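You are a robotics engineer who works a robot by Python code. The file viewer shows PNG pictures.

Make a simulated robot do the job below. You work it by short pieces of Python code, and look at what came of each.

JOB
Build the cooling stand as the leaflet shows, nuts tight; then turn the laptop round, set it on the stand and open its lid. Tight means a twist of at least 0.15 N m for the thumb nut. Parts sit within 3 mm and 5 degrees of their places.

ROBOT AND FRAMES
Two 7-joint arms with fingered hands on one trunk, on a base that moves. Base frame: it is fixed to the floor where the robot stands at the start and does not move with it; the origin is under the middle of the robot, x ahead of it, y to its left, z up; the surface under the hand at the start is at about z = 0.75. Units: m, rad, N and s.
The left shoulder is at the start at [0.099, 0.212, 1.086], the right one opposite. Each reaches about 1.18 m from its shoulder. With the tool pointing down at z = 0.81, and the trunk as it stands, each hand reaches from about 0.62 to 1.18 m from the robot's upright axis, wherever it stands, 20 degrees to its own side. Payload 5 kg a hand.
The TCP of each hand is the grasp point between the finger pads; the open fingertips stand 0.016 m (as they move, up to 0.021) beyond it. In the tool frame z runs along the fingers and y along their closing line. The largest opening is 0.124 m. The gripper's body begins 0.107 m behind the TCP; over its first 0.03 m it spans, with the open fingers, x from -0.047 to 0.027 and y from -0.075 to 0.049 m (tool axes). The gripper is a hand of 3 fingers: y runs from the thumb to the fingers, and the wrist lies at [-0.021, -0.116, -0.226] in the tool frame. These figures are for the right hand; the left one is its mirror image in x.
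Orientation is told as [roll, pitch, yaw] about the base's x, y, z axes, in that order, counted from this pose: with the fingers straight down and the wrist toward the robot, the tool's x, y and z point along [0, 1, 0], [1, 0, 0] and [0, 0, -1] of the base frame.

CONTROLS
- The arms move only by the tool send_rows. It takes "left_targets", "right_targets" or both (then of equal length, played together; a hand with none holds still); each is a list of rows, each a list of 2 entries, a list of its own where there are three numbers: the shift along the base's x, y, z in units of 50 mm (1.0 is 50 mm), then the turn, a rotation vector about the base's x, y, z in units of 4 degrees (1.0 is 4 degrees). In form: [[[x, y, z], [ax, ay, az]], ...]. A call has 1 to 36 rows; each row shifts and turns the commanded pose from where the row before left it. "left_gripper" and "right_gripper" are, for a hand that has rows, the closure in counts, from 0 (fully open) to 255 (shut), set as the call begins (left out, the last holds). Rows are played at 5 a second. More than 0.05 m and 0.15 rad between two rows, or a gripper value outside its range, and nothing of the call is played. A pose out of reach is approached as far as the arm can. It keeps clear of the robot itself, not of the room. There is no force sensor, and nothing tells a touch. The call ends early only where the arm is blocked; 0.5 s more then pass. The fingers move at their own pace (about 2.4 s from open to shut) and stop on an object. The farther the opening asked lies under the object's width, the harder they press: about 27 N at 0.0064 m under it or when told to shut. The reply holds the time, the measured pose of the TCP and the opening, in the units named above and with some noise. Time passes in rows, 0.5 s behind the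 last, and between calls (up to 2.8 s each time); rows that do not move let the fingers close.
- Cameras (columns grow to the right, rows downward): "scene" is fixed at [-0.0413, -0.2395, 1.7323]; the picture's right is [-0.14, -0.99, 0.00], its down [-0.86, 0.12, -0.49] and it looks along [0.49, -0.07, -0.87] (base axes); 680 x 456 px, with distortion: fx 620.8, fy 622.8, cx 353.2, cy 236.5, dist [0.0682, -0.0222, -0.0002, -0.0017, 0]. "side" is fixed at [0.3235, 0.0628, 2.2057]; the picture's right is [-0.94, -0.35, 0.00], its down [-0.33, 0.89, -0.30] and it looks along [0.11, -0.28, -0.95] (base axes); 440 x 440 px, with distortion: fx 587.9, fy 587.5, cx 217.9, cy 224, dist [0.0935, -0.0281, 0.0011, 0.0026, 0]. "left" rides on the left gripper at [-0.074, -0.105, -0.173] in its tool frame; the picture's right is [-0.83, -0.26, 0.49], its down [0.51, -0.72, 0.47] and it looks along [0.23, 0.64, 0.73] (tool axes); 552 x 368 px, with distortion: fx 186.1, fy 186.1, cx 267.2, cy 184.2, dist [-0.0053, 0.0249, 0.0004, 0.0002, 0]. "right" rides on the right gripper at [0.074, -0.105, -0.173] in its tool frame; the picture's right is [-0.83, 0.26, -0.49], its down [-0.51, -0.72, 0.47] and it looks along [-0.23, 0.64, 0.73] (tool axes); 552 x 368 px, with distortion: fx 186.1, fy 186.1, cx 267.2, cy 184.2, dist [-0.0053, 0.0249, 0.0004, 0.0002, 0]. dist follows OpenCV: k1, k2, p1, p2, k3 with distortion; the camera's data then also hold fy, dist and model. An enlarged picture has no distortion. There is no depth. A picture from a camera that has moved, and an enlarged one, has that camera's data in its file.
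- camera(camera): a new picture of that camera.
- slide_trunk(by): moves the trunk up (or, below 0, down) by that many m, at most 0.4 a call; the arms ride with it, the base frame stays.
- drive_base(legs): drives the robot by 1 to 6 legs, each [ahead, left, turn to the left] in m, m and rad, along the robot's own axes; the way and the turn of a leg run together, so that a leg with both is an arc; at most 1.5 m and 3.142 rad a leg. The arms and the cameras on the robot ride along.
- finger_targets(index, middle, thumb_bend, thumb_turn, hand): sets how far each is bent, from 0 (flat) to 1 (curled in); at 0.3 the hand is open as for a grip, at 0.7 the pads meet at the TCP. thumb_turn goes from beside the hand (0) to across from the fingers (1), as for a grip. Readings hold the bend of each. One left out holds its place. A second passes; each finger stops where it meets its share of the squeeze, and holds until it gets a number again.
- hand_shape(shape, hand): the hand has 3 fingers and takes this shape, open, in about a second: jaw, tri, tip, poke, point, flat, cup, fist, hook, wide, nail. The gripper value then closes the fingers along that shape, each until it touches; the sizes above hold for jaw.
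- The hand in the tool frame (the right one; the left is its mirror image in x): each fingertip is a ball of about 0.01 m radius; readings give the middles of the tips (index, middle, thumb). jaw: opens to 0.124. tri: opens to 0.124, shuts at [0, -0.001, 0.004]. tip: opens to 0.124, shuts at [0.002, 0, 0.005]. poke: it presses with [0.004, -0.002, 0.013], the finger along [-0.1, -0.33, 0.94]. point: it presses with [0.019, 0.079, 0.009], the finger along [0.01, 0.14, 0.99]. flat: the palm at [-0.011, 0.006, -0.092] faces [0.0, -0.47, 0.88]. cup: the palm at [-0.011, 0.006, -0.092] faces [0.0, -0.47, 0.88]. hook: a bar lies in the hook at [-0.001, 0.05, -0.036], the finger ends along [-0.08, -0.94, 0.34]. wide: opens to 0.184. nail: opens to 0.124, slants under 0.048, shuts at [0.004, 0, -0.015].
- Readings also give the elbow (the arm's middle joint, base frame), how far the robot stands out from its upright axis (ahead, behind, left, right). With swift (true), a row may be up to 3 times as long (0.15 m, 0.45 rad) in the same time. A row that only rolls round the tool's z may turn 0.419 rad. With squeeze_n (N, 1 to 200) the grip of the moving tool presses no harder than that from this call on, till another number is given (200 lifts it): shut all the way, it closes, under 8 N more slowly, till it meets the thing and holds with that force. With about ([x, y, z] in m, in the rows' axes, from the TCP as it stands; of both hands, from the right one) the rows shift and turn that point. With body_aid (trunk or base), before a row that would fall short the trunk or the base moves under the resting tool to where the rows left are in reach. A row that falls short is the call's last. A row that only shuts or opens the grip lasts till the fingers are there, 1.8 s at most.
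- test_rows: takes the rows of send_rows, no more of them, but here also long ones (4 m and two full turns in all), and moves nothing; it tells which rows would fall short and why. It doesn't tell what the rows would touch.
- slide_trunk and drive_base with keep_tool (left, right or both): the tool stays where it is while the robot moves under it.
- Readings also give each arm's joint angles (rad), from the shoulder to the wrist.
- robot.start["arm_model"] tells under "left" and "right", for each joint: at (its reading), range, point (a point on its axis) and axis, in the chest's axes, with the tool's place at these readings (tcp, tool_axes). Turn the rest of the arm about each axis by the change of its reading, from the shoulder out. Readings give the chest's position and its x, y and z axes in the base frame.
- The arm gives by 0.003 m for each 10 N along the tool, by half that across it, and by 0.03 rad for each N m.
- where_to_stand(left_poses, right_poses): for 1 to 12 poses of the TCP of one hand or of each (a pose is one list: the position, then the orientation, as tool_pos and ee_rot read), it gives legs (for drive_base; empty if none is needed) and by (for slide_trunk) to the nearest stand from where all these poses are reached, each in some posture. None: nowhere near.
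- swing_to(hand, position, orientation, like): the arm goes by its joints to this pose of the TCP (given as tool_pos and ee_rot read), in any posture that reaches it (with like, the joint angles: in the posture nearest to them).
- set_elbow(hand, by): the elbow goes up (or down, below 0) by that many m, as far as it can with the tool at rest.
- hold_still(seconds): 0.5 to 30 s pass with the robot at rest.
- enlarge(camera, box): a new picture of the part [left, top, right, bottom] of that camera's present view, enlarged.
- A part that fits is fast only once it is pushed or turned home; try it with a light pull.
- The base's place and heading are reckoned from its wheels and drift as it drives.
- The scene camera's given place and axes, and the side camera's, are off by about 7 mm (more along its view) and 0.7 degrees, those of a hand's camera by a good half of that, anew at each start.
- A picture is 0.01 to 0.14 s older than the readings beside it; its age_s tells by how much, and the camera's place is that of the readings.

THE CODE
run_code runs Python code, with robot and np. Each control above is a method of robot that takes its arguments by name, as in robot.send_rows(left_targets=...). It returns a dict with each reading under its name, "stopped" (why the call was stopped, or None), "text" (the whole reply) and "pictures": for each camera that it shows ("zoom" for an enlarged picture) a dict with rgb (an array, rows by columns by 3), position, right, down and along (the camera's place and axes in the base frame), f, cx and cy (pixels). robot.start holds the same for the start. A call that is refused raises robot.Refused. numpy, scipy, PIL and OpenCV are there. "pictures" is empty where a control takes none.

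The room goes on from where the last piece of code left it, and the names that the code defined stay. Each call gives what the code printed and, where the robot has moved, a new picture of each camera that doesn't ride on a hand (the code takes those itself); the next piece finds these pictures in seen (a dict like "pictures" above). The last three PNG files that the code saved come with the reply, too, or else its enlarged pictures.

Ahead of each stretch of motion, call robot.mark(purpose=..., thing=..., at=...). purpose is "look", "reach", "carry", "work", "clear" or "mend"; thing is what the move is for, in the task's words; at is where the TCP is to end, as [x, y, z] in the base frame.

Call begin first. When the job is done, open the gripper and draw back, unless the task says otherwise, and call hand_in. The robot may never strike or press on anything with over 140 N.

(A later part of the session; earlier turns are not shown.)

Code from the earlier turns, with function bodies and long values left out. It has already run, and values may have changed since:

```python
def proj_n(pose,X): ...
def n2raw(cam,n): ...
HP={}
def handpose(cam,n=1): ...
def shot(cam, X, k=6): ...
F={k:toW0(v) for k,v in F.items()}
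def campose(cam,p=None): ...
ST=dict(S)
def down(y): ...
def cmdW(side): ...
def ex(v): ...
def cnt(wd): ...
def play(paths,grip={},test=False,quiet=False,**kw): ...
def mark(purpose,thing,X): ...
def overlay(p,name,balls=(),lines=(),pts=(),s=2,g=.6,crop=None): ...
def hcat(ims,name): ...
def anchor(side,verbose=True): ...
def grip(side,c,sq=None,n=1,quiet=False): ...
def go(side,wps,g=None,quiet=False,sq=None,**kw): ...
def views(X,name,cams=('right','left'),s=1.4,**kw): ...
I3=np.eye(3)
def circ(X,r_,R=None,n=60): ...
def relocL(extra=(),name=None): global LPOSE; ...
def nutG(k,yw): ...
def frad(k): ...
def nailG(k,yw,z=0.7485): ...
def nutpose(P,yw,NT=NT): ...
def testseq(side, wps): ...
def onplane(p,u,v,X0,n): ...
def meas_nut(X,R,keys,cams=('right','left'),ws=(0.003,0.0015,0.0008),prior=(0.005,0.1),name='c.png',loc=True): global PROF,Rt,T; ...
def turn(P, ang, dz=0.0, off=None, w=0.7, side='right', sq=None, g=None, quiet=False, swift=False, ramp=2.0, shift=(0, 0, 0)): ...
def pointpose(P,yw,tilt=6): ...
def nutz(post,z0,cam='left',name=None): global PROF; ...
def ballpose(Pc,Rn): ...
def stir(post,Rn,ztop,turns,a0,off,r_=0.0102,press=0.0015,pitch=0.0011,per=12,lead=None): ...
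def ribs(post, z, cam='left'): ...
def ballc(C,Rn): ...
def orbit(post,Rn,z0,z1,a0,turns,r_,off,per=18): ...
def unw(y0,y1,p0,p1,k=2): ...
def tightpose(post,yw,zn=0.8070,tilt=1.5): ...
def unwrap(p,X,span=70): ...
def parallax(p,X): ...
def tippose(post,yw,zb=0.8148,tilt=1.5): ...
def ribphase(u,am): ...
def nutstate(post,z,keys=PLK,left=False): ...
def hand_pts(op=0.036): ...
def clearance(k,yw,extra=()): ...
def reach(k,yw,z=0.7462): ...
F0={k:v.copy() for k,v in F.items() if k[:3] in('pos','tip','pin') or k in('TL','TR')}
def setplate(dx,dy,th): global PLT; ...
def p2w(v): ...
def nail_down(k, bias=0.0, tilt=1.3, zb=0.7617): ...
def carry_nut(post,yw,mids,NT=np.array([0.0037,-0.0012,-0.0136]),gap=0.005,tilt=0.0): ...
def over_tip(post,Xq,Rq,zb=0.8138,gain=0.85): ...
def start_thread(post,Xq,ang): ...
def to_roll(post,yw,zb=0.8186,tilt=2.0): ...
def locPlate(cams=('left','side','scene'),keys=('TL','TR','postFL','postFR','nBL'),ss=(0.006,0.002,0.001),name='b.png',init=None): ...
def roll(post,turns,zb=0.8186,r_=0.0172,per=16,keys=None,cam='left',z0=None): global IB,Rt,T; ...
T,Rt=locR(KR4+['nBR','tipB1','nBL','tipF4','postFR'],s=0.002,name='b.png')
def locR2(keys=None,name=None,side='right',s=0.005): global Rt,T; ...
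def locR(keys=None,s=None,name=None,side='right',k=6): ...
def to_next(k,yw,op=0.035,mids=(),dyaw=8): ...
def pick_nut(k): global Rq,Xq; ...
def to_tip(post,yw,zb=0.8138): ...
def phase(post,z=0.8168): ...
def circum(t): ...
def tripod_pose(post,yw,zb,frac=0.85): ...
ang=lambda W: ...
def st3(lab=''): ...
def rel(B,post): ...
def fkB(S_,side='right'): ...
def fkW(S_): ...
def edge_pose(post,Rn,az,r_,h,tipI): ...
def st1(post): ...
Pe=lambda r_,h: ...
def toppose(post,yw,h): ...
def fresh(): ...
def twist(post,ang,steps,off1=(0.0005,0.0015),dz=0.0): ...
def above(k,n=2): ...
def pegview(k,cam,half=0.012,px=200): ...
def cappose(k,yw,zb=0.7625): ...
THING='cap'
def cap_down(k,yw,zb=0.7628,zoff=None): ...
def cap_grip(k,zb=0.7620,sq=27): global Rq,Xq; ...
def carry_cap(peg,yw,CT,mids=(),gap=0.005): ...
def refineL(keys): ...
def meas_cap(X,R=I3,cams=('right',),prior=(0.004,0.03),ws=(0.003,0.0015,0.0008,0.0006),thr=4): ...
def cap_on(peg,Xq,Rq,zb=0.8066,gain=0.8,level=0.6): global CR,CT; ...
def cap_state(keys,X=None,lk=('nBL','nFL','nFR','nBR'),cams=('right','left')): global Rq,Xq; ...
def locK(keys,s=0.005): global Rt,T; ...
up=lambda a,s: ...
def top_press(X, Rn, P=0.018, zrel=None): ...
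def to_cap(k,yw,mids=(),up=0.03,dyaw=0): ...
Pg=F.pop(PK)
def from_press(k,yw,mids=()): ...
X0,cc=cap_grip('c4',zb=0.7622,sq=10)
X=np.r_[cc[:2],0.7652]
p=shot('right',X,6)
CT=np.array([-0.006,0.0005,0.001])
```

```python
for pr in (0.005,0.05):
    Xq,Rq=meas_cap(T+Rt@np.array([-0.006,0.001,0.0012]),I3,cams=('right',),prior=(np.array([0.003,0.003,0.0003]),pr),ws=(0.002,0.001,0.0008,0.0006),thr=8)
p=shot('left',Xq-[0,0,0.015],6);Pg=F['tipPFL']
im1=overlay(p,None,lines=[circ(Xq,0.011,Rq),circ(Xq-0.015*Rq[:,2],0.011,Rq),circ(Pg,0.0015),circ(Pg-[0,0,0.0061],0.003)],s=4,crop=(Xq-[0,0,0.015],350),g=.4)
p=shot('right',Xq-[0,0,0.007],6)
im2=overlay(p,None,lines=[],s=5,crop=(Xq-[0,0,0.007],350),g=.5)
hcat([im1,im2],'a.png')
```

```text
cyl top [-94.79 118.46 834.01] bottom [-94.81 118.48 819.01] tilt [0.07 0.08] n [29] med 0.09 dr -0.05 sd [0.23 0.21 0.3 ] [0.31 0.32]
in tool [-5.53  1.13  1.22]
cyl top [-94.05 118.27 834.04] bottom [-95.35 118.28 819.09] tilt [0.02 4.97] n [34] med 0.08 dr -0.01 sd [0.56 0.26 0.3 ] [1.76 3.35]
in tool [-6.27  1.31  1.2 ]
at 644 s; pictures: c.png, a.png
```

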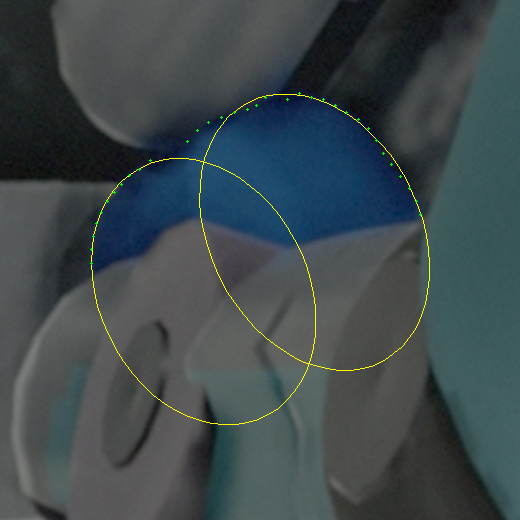

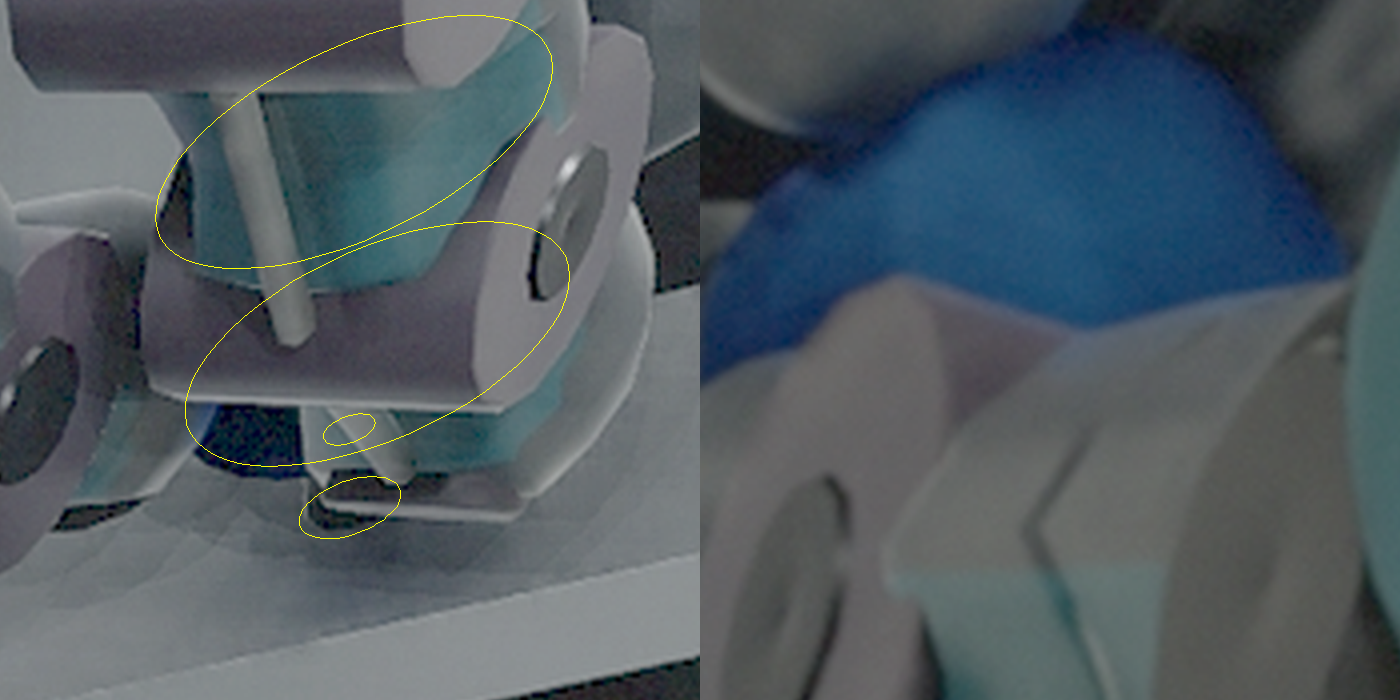

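```python
Xq=np.array([-0.0946,0.1186,0.8335]);Rq=I3.copy()
cap_on('tipPFL',Xq,Rq,zb=0.8056,level=0)
PK='tipPFL';Pg=F.pop(PK);F0.pop(PK);PFL=Pg.copy()
locR2();Xq,Rq=meas_cap(T+Rt@CT,I3,cams=('right',),prior=(np.array([0.003,0.003,0.0005]),0.01),ws=(0.002,0.001,0.0008,0.0006),thr=8);print(Pg)
```

```text
t 645.0
right W [-101.3  119.3  823. ] rpy [-0.1 -0.2 62. ] err [-2.4 -0.7  2. ] [ 0.15 -0.14  0.01] w 0.012 q [1.735, 0.642, -1.866, 2.142, 0.74, -0.778, 0.717]
[[0.008, 0.0101, 0.0034], [-0.014, 0.0146, 0.0038], [0.002, -0.013, 0.0018]] [0.7, 0.67, 0.66, 1.0]
locR2 ['postBL', 'tipB1', 'tipB2', 'tipB3', 'tipF2', 'tipF3', 'b4', 'b5', 'b6', 'TL'] true-enc [-0.37 -1.   -0.42  0.96  1.32 -1.57]
  true [-100.47  118.92  822.46] [-0.   -0.06 62.01] true-cmd [-1.54 -1.07  1.46] [ 0.05 -0.03  0.01]
cyl top [-95.99 120.28 820.72] bottom [-95.99 120.28 805.72] tilt [0.02 0.  ] n [8] med 0.06 dr -0.00 sd [0.52 0.57 0.5 ] [0.57 0.57]
in tool [-3.32  3.3   1.74]
[-0.0939  0.1181  0.8129]
at 645 s; pictures: scene, side, c.png
```

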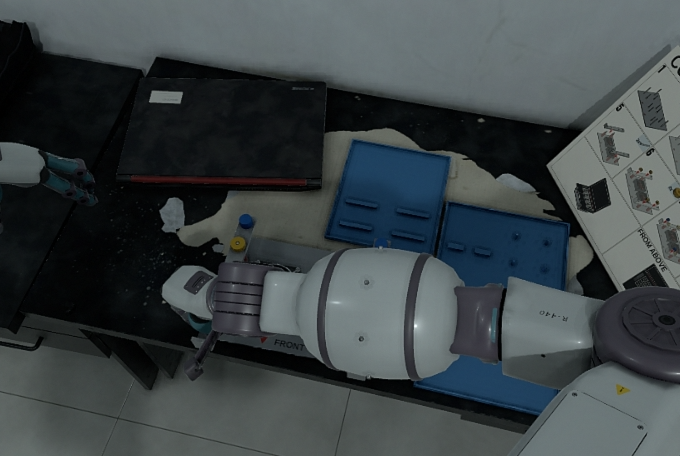

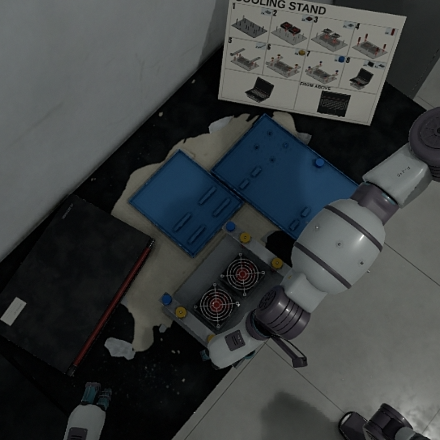

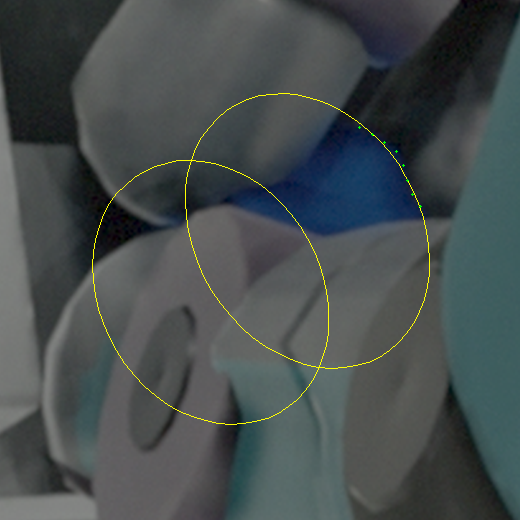

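```python
anchor('right',False)
top_press(Pg,down(np.radians(62)),P=0.0165)
locR2();B=T+np.array(ST['right_fingertips'])@Rt.T;print((B*1000).round(1))
relocL();refineL(('nBL','nFL'))
Xq,Rq=meas_cap(np.r_[Pg[:2],0.8219],I3,cams=('right','left'),prior=(np.array([0.001,0.001,0.003]),0.03),ws=(0.002,0.001,0.0008,0.0006))
```

```text
t 649.0
right W [-98.2 120.7 837.4] rpy [-0.5  0.5 62.2] err [-1.4  0.5 17.8] [-0.67 -0.22  0.18] w 0.0001 q [1.761, 0.634, -1.862, 2.142, 0.778, -0.792, 0.707]
[[0.0091, 0.0053, 0.0043], [-0.0147, 0.0032, 0.0028], [-0.0007, -0.0057, 0.0008]] [0.71, 0.72, 0.71, 1.0]
locR2 ['tipB1', 'tipB2', 'tipB3', 'tipF1', 'tipF2', 'tipF3', 'b4', 'b5', 'b6', 'TL', 'nBL'] true-enc [ 0.69 -1.39  0.4   1.84 -0.91 -2.29]
  true [-97.12 120.16 837.1 ] [-0.49  0.4  62.09] true-cmd [-0.34  0.02 17.5 ] [-0.58 -0.25  0.09]
[[-102.7  129.1  832.7]
 [ -82.6  116.1  834.4]
 [ -99.2  114.8  836.3]]
left [-2.74 -0.48 -0.16 -0.03  0.23 -0.15] {'b1': 0.01, 'b2': 0.06, 'b3': 0.04, 'b4': 0.16, 'b6': 0.02}
leftfit [-0.09 -0.4  -0.06  0.96 -1.03 -0.75] {'b1': 0.04, 'b2': 0.02, 'b3': 0.08, 'b4': 0.08, 'b6': 0.03, 'nBL': 0.19, 'nFL': 0.03}
cyl top [-93.97 117.77 822.09] bottom [-93.99 117.95 807.09] tilt [0.67 0.08] n [34, 44] med 0.03 dr -0.07 sd [0.1  0.15 0.12] [0.8  0.54]
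in tool [-3.77 -0.53 15.04]
at 649 s; pictures: scene, side, b.png, c.png
```

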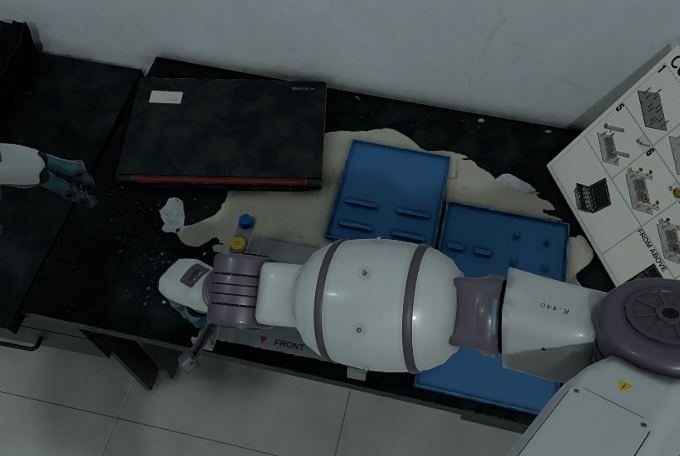

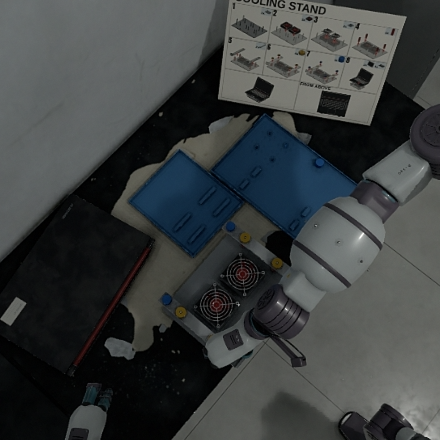

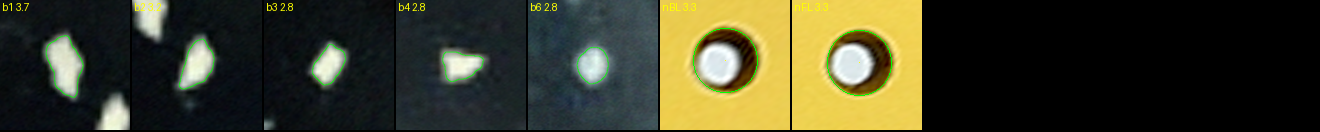

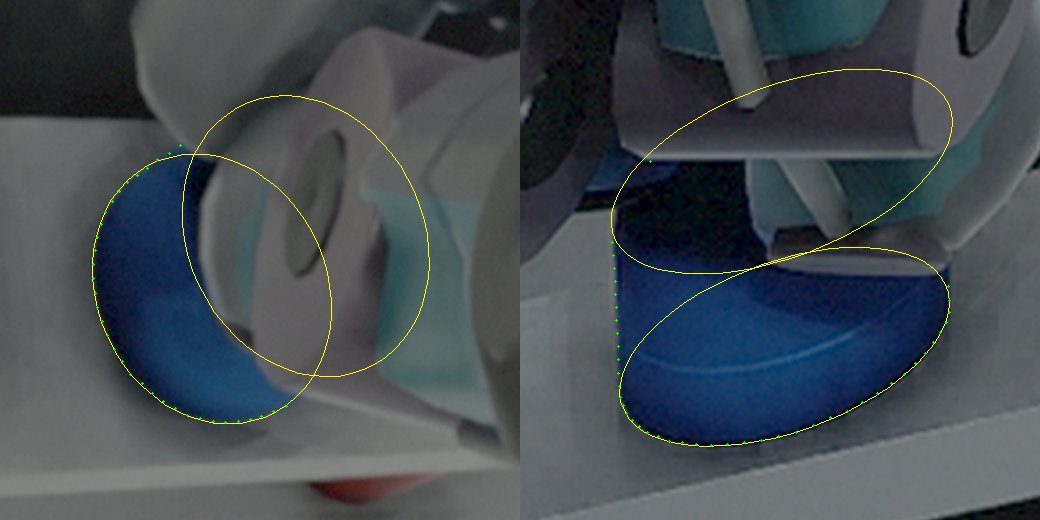

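```python
C3=F['c3'].copy()
from_press('c3',11,mids=[(np.array([-0.03,-0.17,0.865]),down(np.radians(35)),0.06)])
p=shot('right',C3,3)
B=T+np.array(ST['right_fingertips'])@Rt.T
L=[[[x,-0.4355,0.757] for x in (0.0,0.1)],circ(C3,0.011)]
im1=overlay(p,None,lines=L,s=1.7,g=.5)
p=shot('scene',C3,6);im2=overlay(p,None,lines=L,s=1.2,g=.5)
hcat([im1,im2],'a.png')
```

```text
t 653.6
right W [  49.7 -416.9  790.3] rpy [-0.2  0.  11.2] err [-0.2 -0.1 -0.7] [-0.16 -0.02  0.25] w 0.028 q [1.782, 1.325, -1.92, 1.778, 0.974, -0.473, 0.628]
locR2 ['c3'] true-enc [ 1.17  0.23  0.67  0.   -0.03  0.  ]
  true [  50.81 -416.39  790.5 ] [-0.31  0.02 11.28] true-cmd [ 0.91  0.46 -0.5 ] [-0.31 -0.04  0.28]
[[  72.2 -404.5  786. ]
 [  77.  -426.3  785.9]
 [  26.3 -421.2  788. ]] (array([ 0.052 , -0.4203,  0.7866]), np.float64(0.02569552540694165))
at 654 s; pictures: scene, side, b.png, a.png
```

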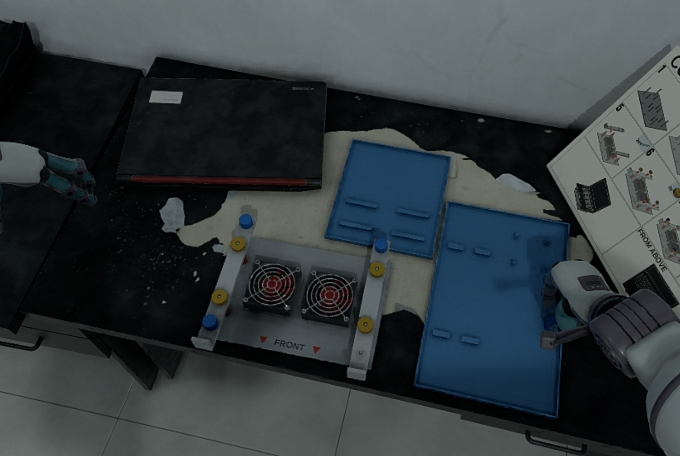

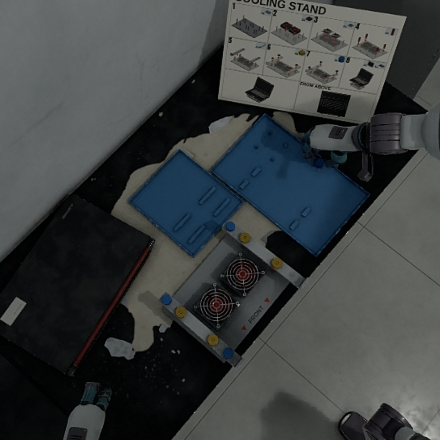

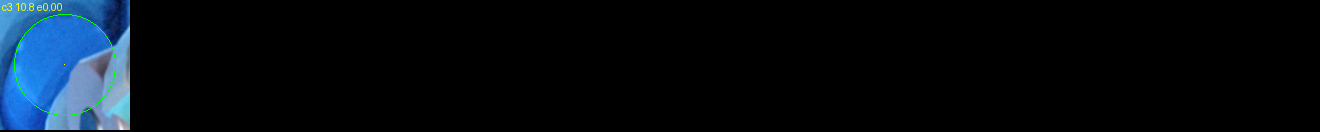

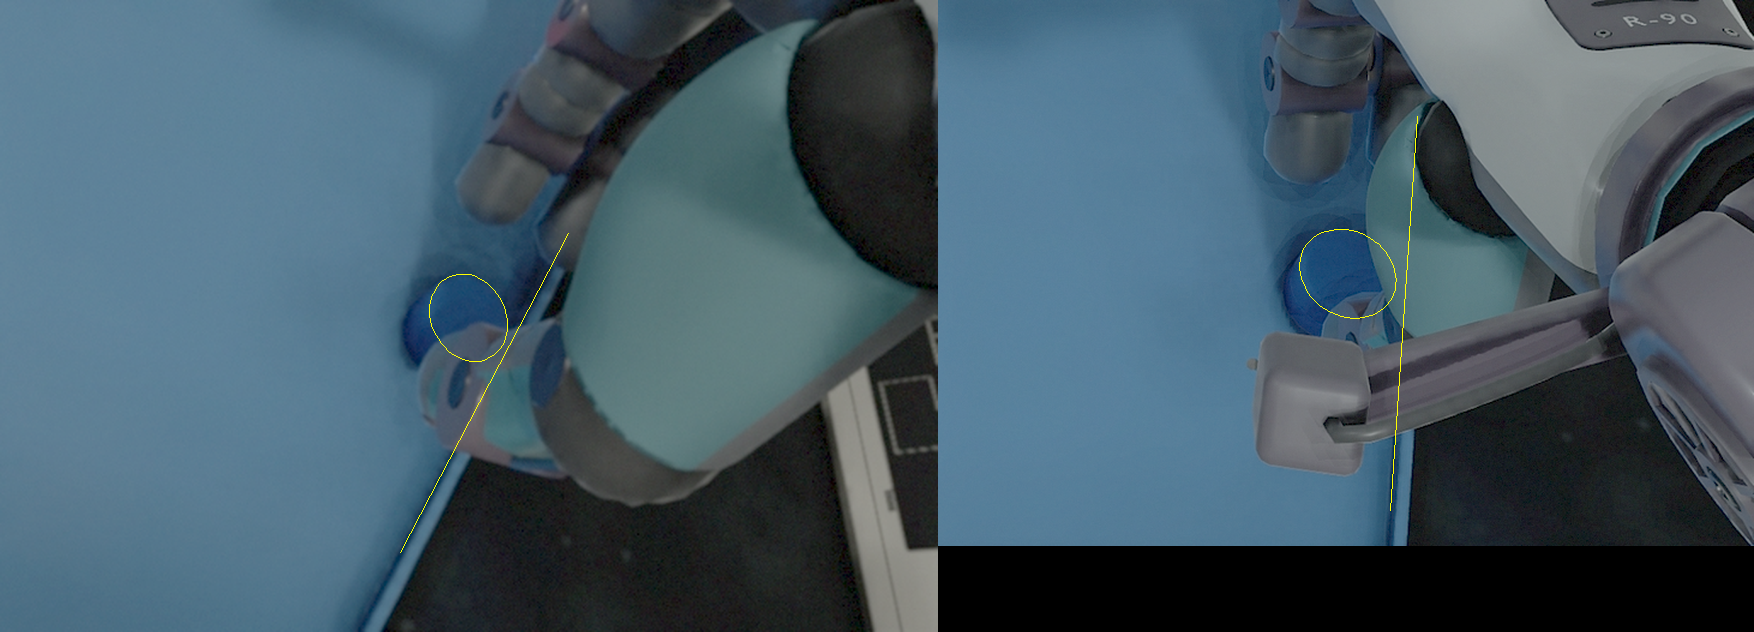

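```python
anchor('right',False);c=cmdW('right')
G,Rg=cappose('c3',11,0.7625);G[1]+=0.002;d=G-c[0];d[:2]*=0.9
mark('reach',THING,G)
go('right',[(c[0]+d*[1,1,0.45],Rg,0.006),(c[0]+d,Rg)],v=0.06)
locR2();B=T+np.array(ST['right_fingertips'])@Rt.T;cc=circum(B)[0];print((B*1000).round(1),cc)
if 0.7605<cc[2]<0.7640:
    grip('right',255,sq=14,n=4)
    X0=F.pop('c3');handpose('right');tips=np.array(ST['right_fingertips']);print(circum(tips),ST['right_grip_width'])
    CT=np.r_[circum(tips)[0][:2],T[2]-0.7652];print(CT)
    X=T+Rt@CT;p=shot('right',X,6);overlay(p,None,lines=[],s=2,crop=(X-[0,0,0.005],300),g=.5).save('a.png')
```

```text
t 654.4
right W [  48.5 -415.3  768.1] rpy [ 0.2 -0.1 10.8] err [-1.5 -0.3  1.1] [ 0.25 -0.06 -0.15] w 0.0281 q [1.733, 1.304, -1.911, 1.752, 0.925, -0.44, 0.684]
locR2 ['c3'] true-enc [-0.01 -0.   -0.01  0.    0.   -0.  ]
  true [  49.86 -414.38  767.52] [ 0.07 -0.19 10.74] true-cmd [-0.14  0.62  0.52] [ 0.1  -0.18 -0.26]
[[  71.4 -402.7  763.2]
 [  75.9 -424.5  762.9]
 [  25.3 -418.9  764.9]] [ 0.051  -0.4183  0.7637]
t 655.7
right W [  48.7 -415.4  766.6] rpy [ 0.1 -0.  10.7] err [-1.3 -0.4 -0.4] [ 0.13 -0.02 -0.27] w 0.0112 q [1.735, 1.306, -1.911, 1.754, 0.925, -0.443, 0.682]
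[[0.0093, 0.0093, 0.0042], [-0.0166, 0.0148, 0.0044], [0.0011, -0.0179, 0.0031]] [0.7, 0.66, 0.65, 1.0]
(array([-0.0064, -0.0008,  0.0039]), np.float64(0.018656623012941)) 0.0112
[-0.0064 -0.0008  0.0023]
at 656 s; pictures: scene, side, a.png
```

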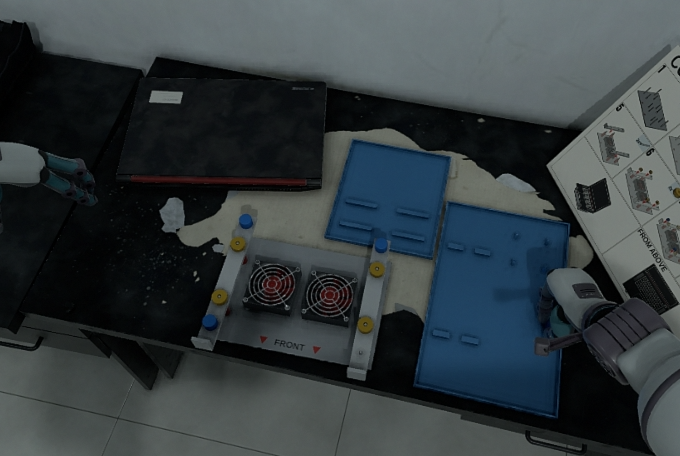

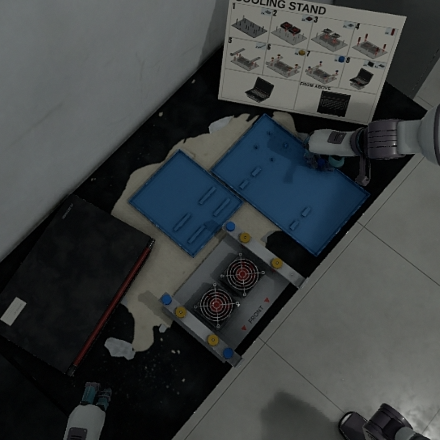

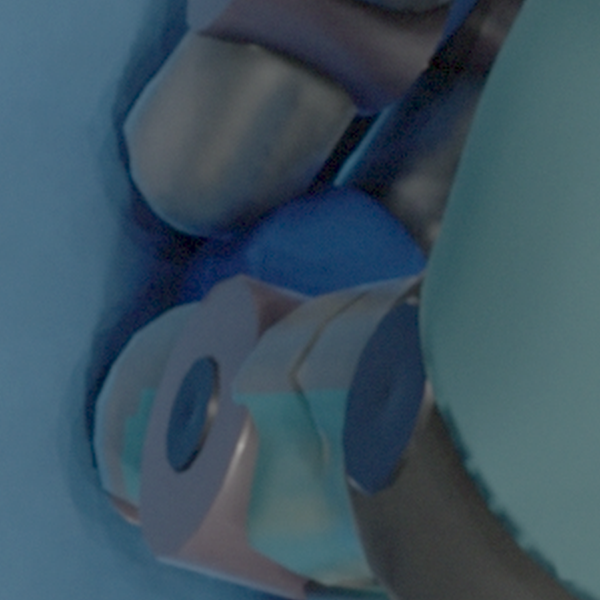

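```python
CT=np.array([-0.0058,-0.0003,0.002])
carry_cap('tipPFR',-58,CT,mids=[(np.array([-0.02,-0.28,0.86]),down(np.radians(-22)),0.05)])
relocL();refineL(('nBL','nFL','nBR'));locR2(name='a.png');print(F['tipPFR'])
Xq,Rq=meas_cap(T+Rt@CT,I3,cams=('right','left'),prior=(0.003,0.05),ws=(0.003,0.0015,0.0008,0.0006),thr=6)
```

```text
t 658.9
right W [ -84.9 -122.9  835.5] rpy [ -0.2  -0.  -58.1] err [-2.1 -2.   0.6] [-0.1   0.12 -0.14] w 0.0086 q [1.585, 0.775, -1.7, 2.243, 0.719, -1.967, 2.48]
[[0.0078, 0.008, 0.004], [-0.0147, 0.0161, 0.0052], [0.0012, -0.016, 0.003]] [0.7, 0.65, 0.66, 1.0]
left [ 2.87  0.28 -0.1   0.16  0.04  0.12] {'b1': 0.02, 'b2': 0.02, 'b3': 0.05, 'b4': 0.16, 'b6': 0.06}
leftfit [-0.15 -0.47  0.38  1.7  -0.67 -0.23] {'b1': 0.02, 'b2': 0.02, 'b3': 0.06, 'b4': 0.09, 'b6': 0.07, 'nBL': 0.22, 'nFL': 0.02, 'nBR': 0.06}
locR2 ['postBR', 'postFR', 'tipB2', 'tipB3', 'tipB4', 'tipF2', 'tipF3', 'tipF4', 'TL', 'TR', 'nBR', 'nFR'] true-enc [ 2.62 -0.7  -0.56 -1.83  0.78 -1.22]
  true [ -81.77 -121.68  834.33] [ -0.26   0.04 -58.26] true-cmd [ 0.96 -0.8  -0.57] [-0.1   0.24 -0.26]
[-0.0878 -0.1237  0.8129]
cyl top [ -88.99 -123.96  838.93] bottom [ -87.9  -118.61  824.96] tilt [20.89 -4.29] n [23, 0] med 0.13 dr 0.01 sd [0.27 2.46 3.42] [3.44 1.32]
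in tool [-7.36 -1.87 -4.57]
at 659 s; pictures: scene, side, b.png, a.png, c.png
```

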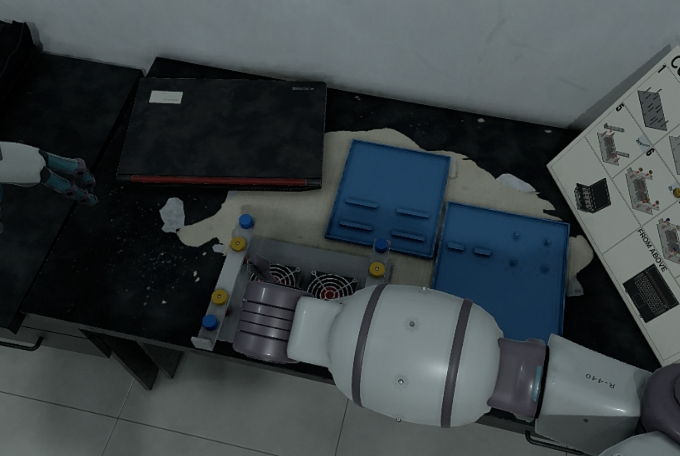

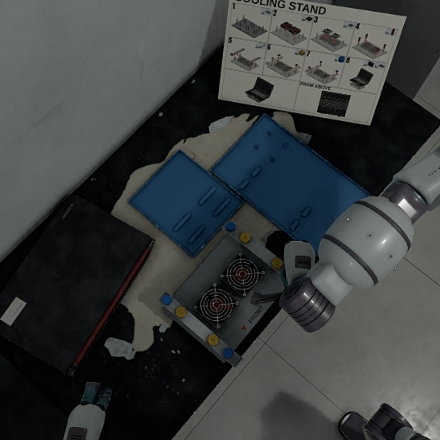

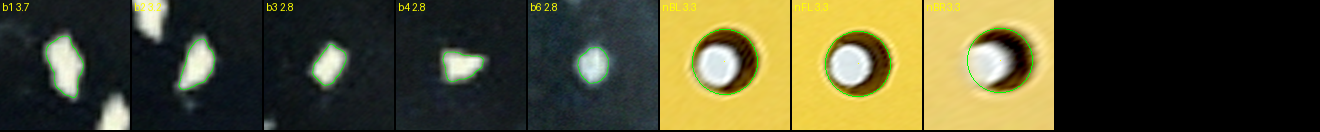

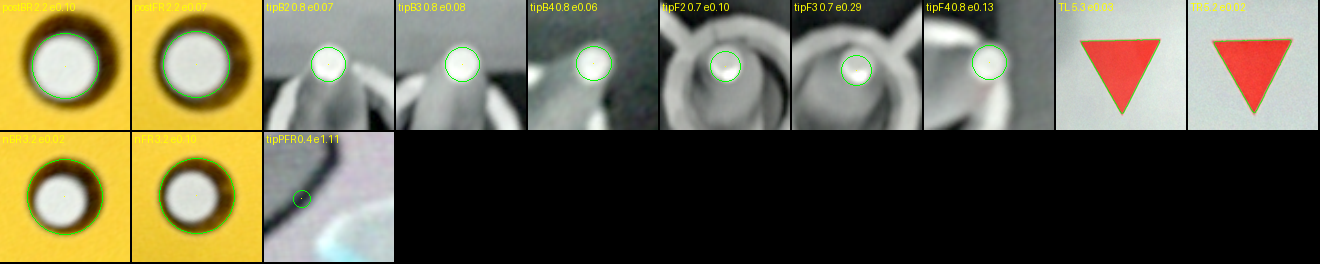

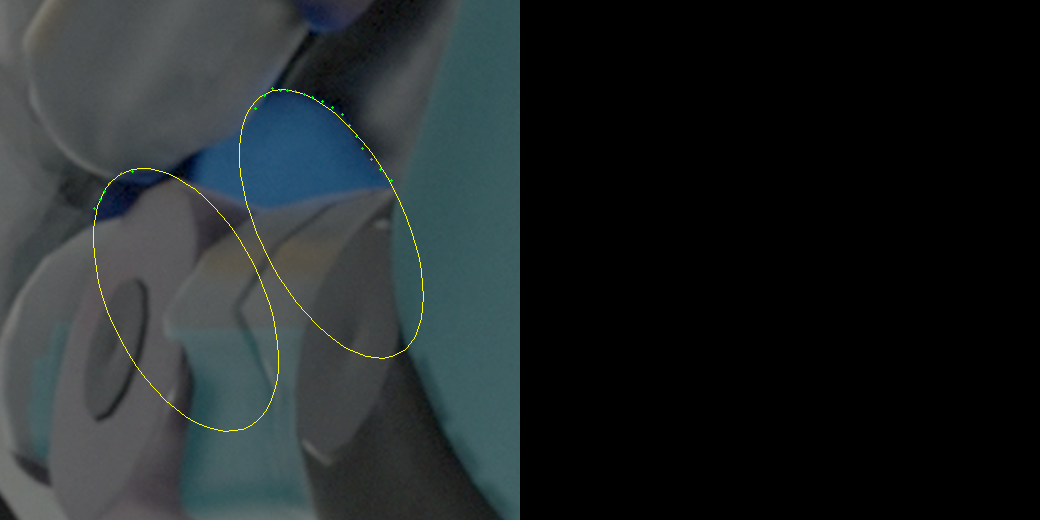

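```python
X=T+Rt@np.array([-0.0058,0.0005,0.002]);Pg=F['tipPFR']
L=[circ(X,0.011),circ(X-[0,0,0.015],0.011)]
p=shot('right',X-[0,0,0.007],6)
im1=overlay(p,None,lines=L,s=3.3,crop=(X-[0,0,0.007],380),g=.45)
po=campose('left',HP['left']);print(n2raw('left',proj_n(po,X)))
r=robot.enlarge(camera='left',box=[460,30,552,122]) if False else None
p=shot('left',X-[0,0,0.007],3);im2=overlay(p,None,lines=L,s=1.8,g=.45)
hcat([im1,im2],'a.png')
```

```text
[401.7601 -20.7115]
at 659 s; pictures: a.png
```

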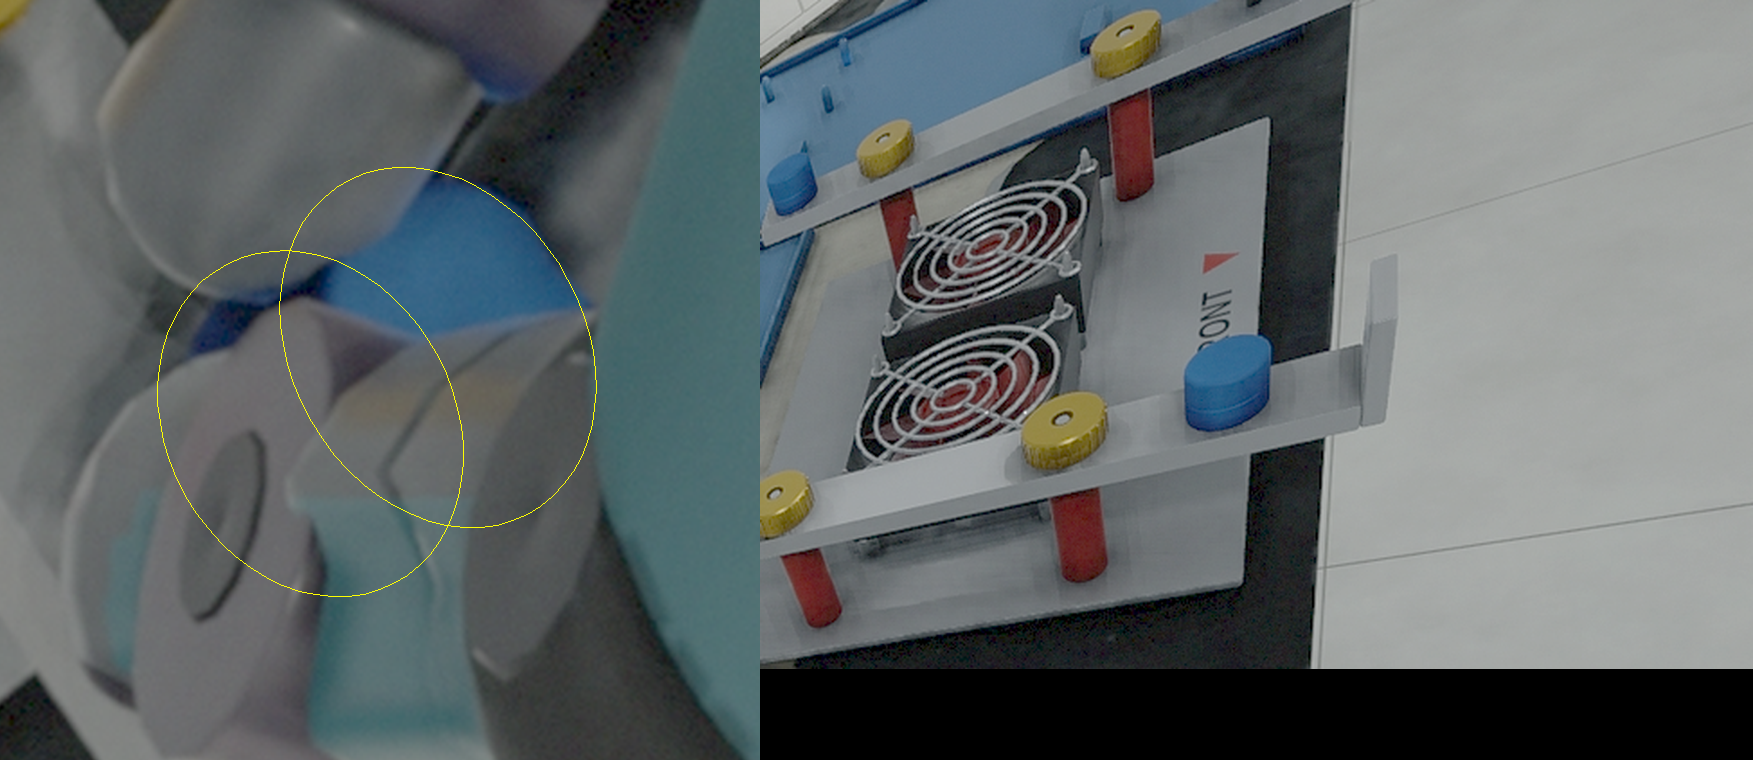

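```python
for z,pr in ((0.002,0.08),(0.001,0.08),(0.003,0.08)):
    Xq,Rq=meas_cap(T+Rt@np.array([-0.0062,0.0,z]),ex(Rt@np.array([0,-0.1,0])*1.0),cams=('right',),prior=(np.array([0.003,0.003,0.0002]),pr),ws=(0.002,0.001,0.0008,0.0006),thr=4)
    print(' bottom in tool',(Rt.T@(Xq-0.015*Rq[:,2]-T)*1000).round(1))
p=shot('side',X-[0,0,0.007],6);im2=overlay(p,None,lines=L,s=4,crop=(X,300),g=.45)
p=shot('scene',X-[0,0,0.007],6);im1=overlay(p,None,lines=L,s=3,crop=(X,300),g=.45);hcat([im1,im2],'a.png')
```

```text
cyl top [ -88.82 -128.58  832.37] bottom [ -87.7  -124.22  818.06] tilt [16.88 -4.46] n [23] med 0.15 dr 0.01 sd [0.41 0.49 0.2 ] [3.2  2.48]
in tool [-9.62  2.15  2.  ]
 bottom in tool [-6.3 -0.9 16.3]
cyl top [ -88.73 -127.7   833.37] bottom [ -87.8  -123.58  818.97] tilt [15.95 -3.66] n [21] med 0.12 dr 0.01 sd [0.36 0.56 0.2 ] [3.52 2.1 ]
in tool [-9.08  1.46  1.  ]
 bottom in tool [-6.1 -1.6 15.4]
cyl top [ -86.56 -126.12  831.36] bottom [ -88.11 -127.11  816.47] tilt [-3.78  5.92] n [14] med 0.08 dr -0.01 sd [0.58 0.74 0.2 ] [4.46 2.76]
in tool [-6.4   1.25  3.  ]
 bottom in tool [-8.2  1.3 17.9]
at 659 s; pictures: c.png, a.png
```

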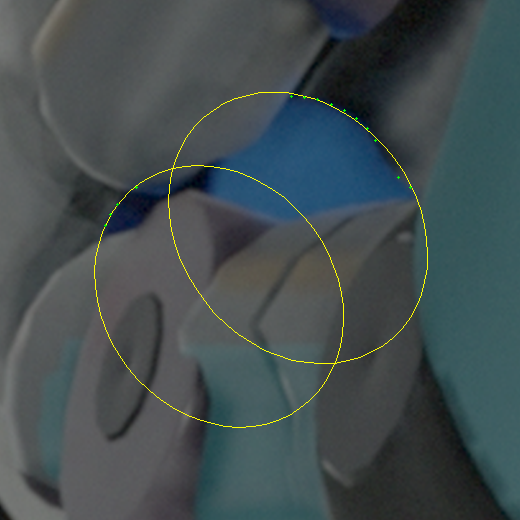

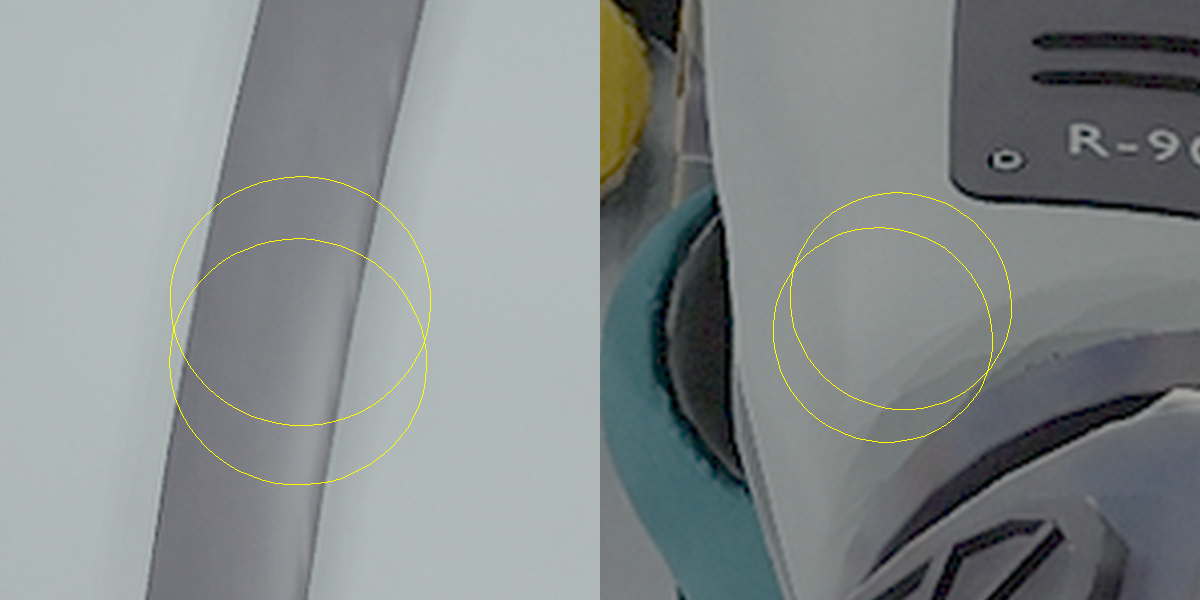

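```python
cc=circum(np.array(ST['right_fingertips']));print(cc)
Xq,Rq=meas_cap(T+Rt@np.array([-0.0079,-0.0003,0.0018]),I3,cams=('right',),prior=(np.array([0.001,0.001,0.0003]),0.01),ws=(0.001,0.0008,0.0006),thr=4)
print(F['tipPFR'])
```

```text
(array([-0.008 , -0.0006,  0.0041]), np.float64(0.017964521649370797))
cyl top [ -87.82 -126.05  832.58] bottom [ -87.82 -126.05  817.58] tilt [0.01 0.  ] n [15] med 0.09 dr -0.01 sd [0.19 0.29 0.3 ] [0.57 0.56]
in tool [-7.44  0.53  1.78]
[-0.0878 -0.1237  0.8129]
at 659 s; pictures: c.png
```

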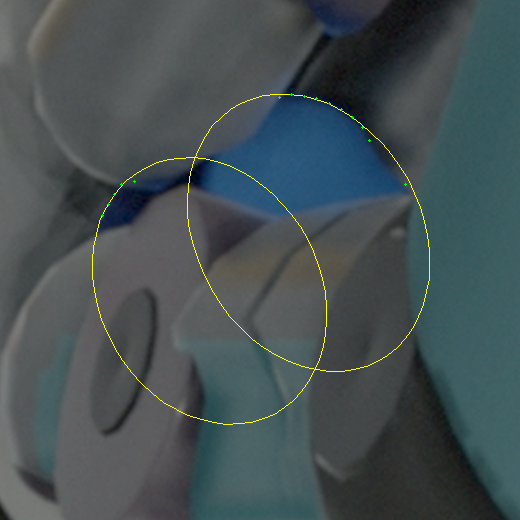

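```python
Xq=Xq+[-0.0001,0.0002,0]
cap_on('tipPFR',Xq,I3,zb=0.8056,level=0,gain=0.9)
PK='tipPFR';Pg=F.pop(PK);F0.pop(PK);PFR=Pg.copy()
locR2();print(((T+Rt@CT)*1000).round(2),Pg)
relocL();refineL(('nBL','nFL','nBR','nFR'))
p=shot('left',Pg-[0,0,0.004],6);overlay(p,None,lines=[circ(Pg-[0,0,0.006],0.011)],s=2.5,g=.5).save('a.png')
```

```text
t 660.4
right W [ -82.7 -120.2  824.8] rpy [ -0.2  -0.1 -58.1] err [-0.  -1.2  1.9] [-0.2   0.05 -0.14] w 0.0099 q [1.573, 0.764, -1.717, 2.224, 0.703, -1.951, 2.484]
[[0.0078, 0.008, 0.004], [-0.0159, 0.0165, 0.0048], [0.0012, -0.016, 0.003]] [0.71, 0.66, 0.66, 1.0]
locR2 ['postBR', 'postFR', 'tipB2', 'tipB3', 'tipB4', 'tipF2', 'tipF3', 'tipF4', 'TL', 'TR', 'nBR', 'nFR'] true-enc [ 2.45  0.44 -1.15 -0.98  1.22 -1.88]
  true [ -81.41 -119.45  822.99] [ -0.35  -0.02 -58.17] true-cmd [ 1.21 -0.5   0.07] [-0.21  0.29 -0.17]
[ -87.56 -123.63  821.25] [-0.0878 -0.1237  0.8129]
left [-0.29  0.31 -0.6   0.23  0.3   0.04] {'b1': 0.02, 'b2': 0.01, 'b3': 0.05, 'b4': 0.07, 'b6': 0.06}
leftfit [-0.14 -0.28  0.18  0.87 -0.44  0.01] {'b1': 0.02, 'b2': 0.03, 'b3': 0.06, 'b4': 0.08, 'b6': 0.07, 'nBL': 0.17, 'nFL': 0.03, 'nBR': 0.05}
at 660 s; pictures: scene, side, b.png, a.png
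```

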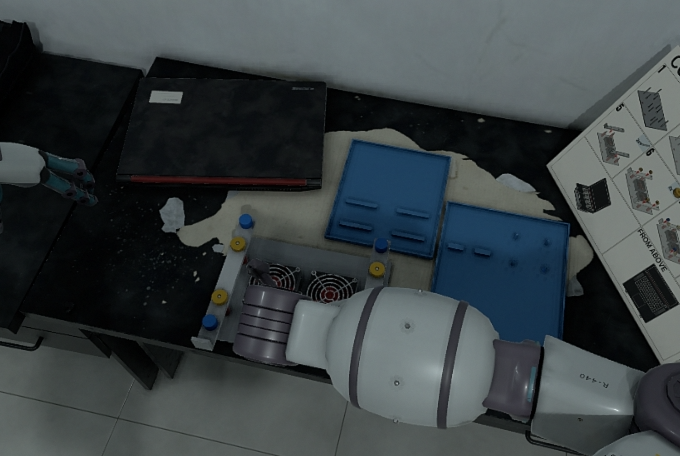

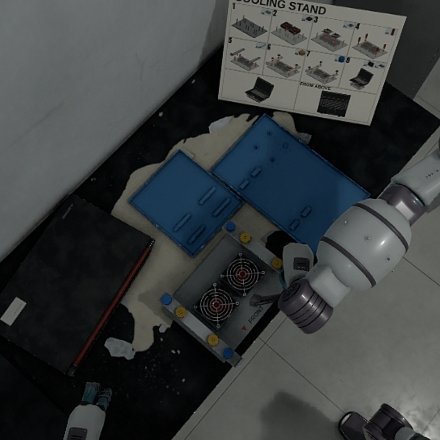

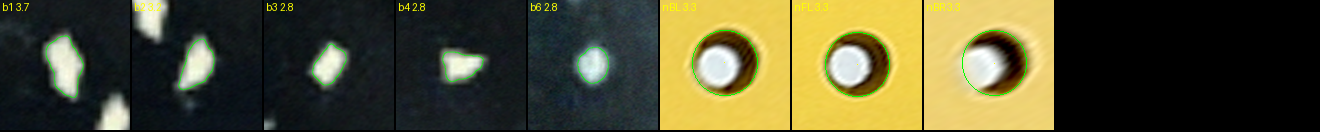

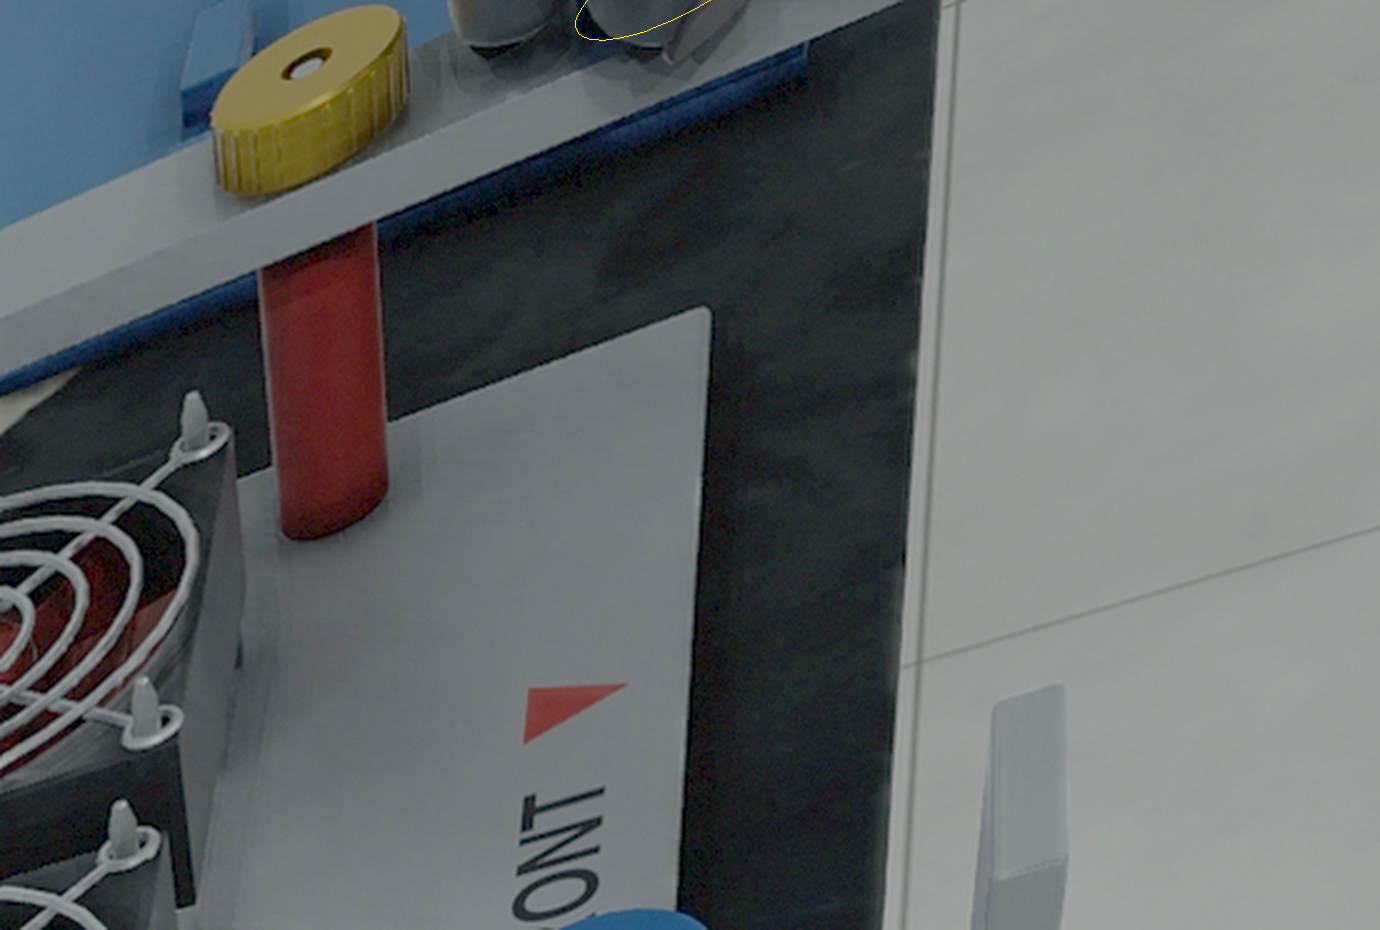

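```python
locR2();anchor('right',False)
top_press(Pg,down(np.radians(-58)),P=0.0165)
locR2();B=T+np.array(ST['right_fingertips'])@Rt.T;print((B*1000).round(1))
Xq,Rq=meas_cap(np.r_[Pg[:2],0.8219],I3,cams=('right',),prior=(np.array([0.0005,0.0005,0.003]),0.01),ws=(0.002,0.001,0.0008,0.0006))
relocL();refineL(('nBL','nFL','nBR','nFR'))
p=shot('left',Pg-[0,0,0.004],6);overlay(p,None,lines=[circ(Pg-[0,0,0.006],0.011)],s=2.5,g=.5).crop((200,0,1000,300)).save('a.png')
```

```text
locR2 ['postBR', 'postFR', 'tipB2', 'tipB3', 'tipB4', 'tipF2', 'tipF3', 'tipF4', 'TL', 'TR', 'nBR', 'nFR'] true-enc [ 2.45  0.44 -1.16 -1.02  1.13 -1.85]
  true [ -81.41 -119.44  822.98] [ -0.35  -0.03 -58.16] true-cmd [ 1.21 -0.49  0.07] [-0.21  0.28 -0.16]
t 664.3
right W [ -86.7 -119.6  837.5] rpy [  0.8   0.4 -57.9] err [-2.1  2.6 17.9] [ 0.76 -0.5   0.09] w 0.0 q [1.58, 0.782, -1.705, 2.25, 0.712, -1.95, 2.487]
[[0.0099, 0.0052, 0.0057], [-0.0161, 0.0013, 0.0033], [-0.0002, -0.0035, 0.0016]] [0.7, 0.72, 0.72, 1.0]
locR2 ['postBR', 'postFR', 'tipB2', 'tipB3', 'tipB4', 'tipF2', 'tipF3', 'tipF4', 'TL', 'TR', 'nBR', 'nFR'] true-enc [ 2.03 -0.03 -0.76 -1.73  0.05 -1.53]
  true [ -85.29 -119.25  836.66] [  0.64   0.5  -58.08] true-cmd [-0.72  3.02 17.06] [ 0.76 -0.27 -0.08]
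[[ -74.1 -118.4  831. ]
 [ -98.3 -128.8  833.2]
 [ -87.3 -116.4  835.1]]
cyl top [ -87.55 -123.83  822.1 ] bottom [ -87.55 -123.85  807.1 ] tilt [-0.08 -0.01] n [31] med 0.03 dr -0.12 sd [0.13 0.53 0.83] [0.58 0.54]
in tool [-4.5   2.82 14.49]
left [-2.14  0.71  0.2  -0.08 -0.11  0.01] {'b1': 0.03, 'b2': 0.02, 'b3': 0.01, 'b4': 0.03, 'b6': 0.15}
leftfit [-0.6  -0.01 -0.12  0.15 -1.77  0.07] {'b1': 0.01, 'b2': 0.02, 'b3': 0.07, 'b4': 0.06, 'b6': 0.07, 'nBL': 0.19, 'nFL': 0.03, 'nBR': 0.09, 'nFR': 0.11}
at 664 s; pictures: scene, side, c.png, b.png, a.png
```

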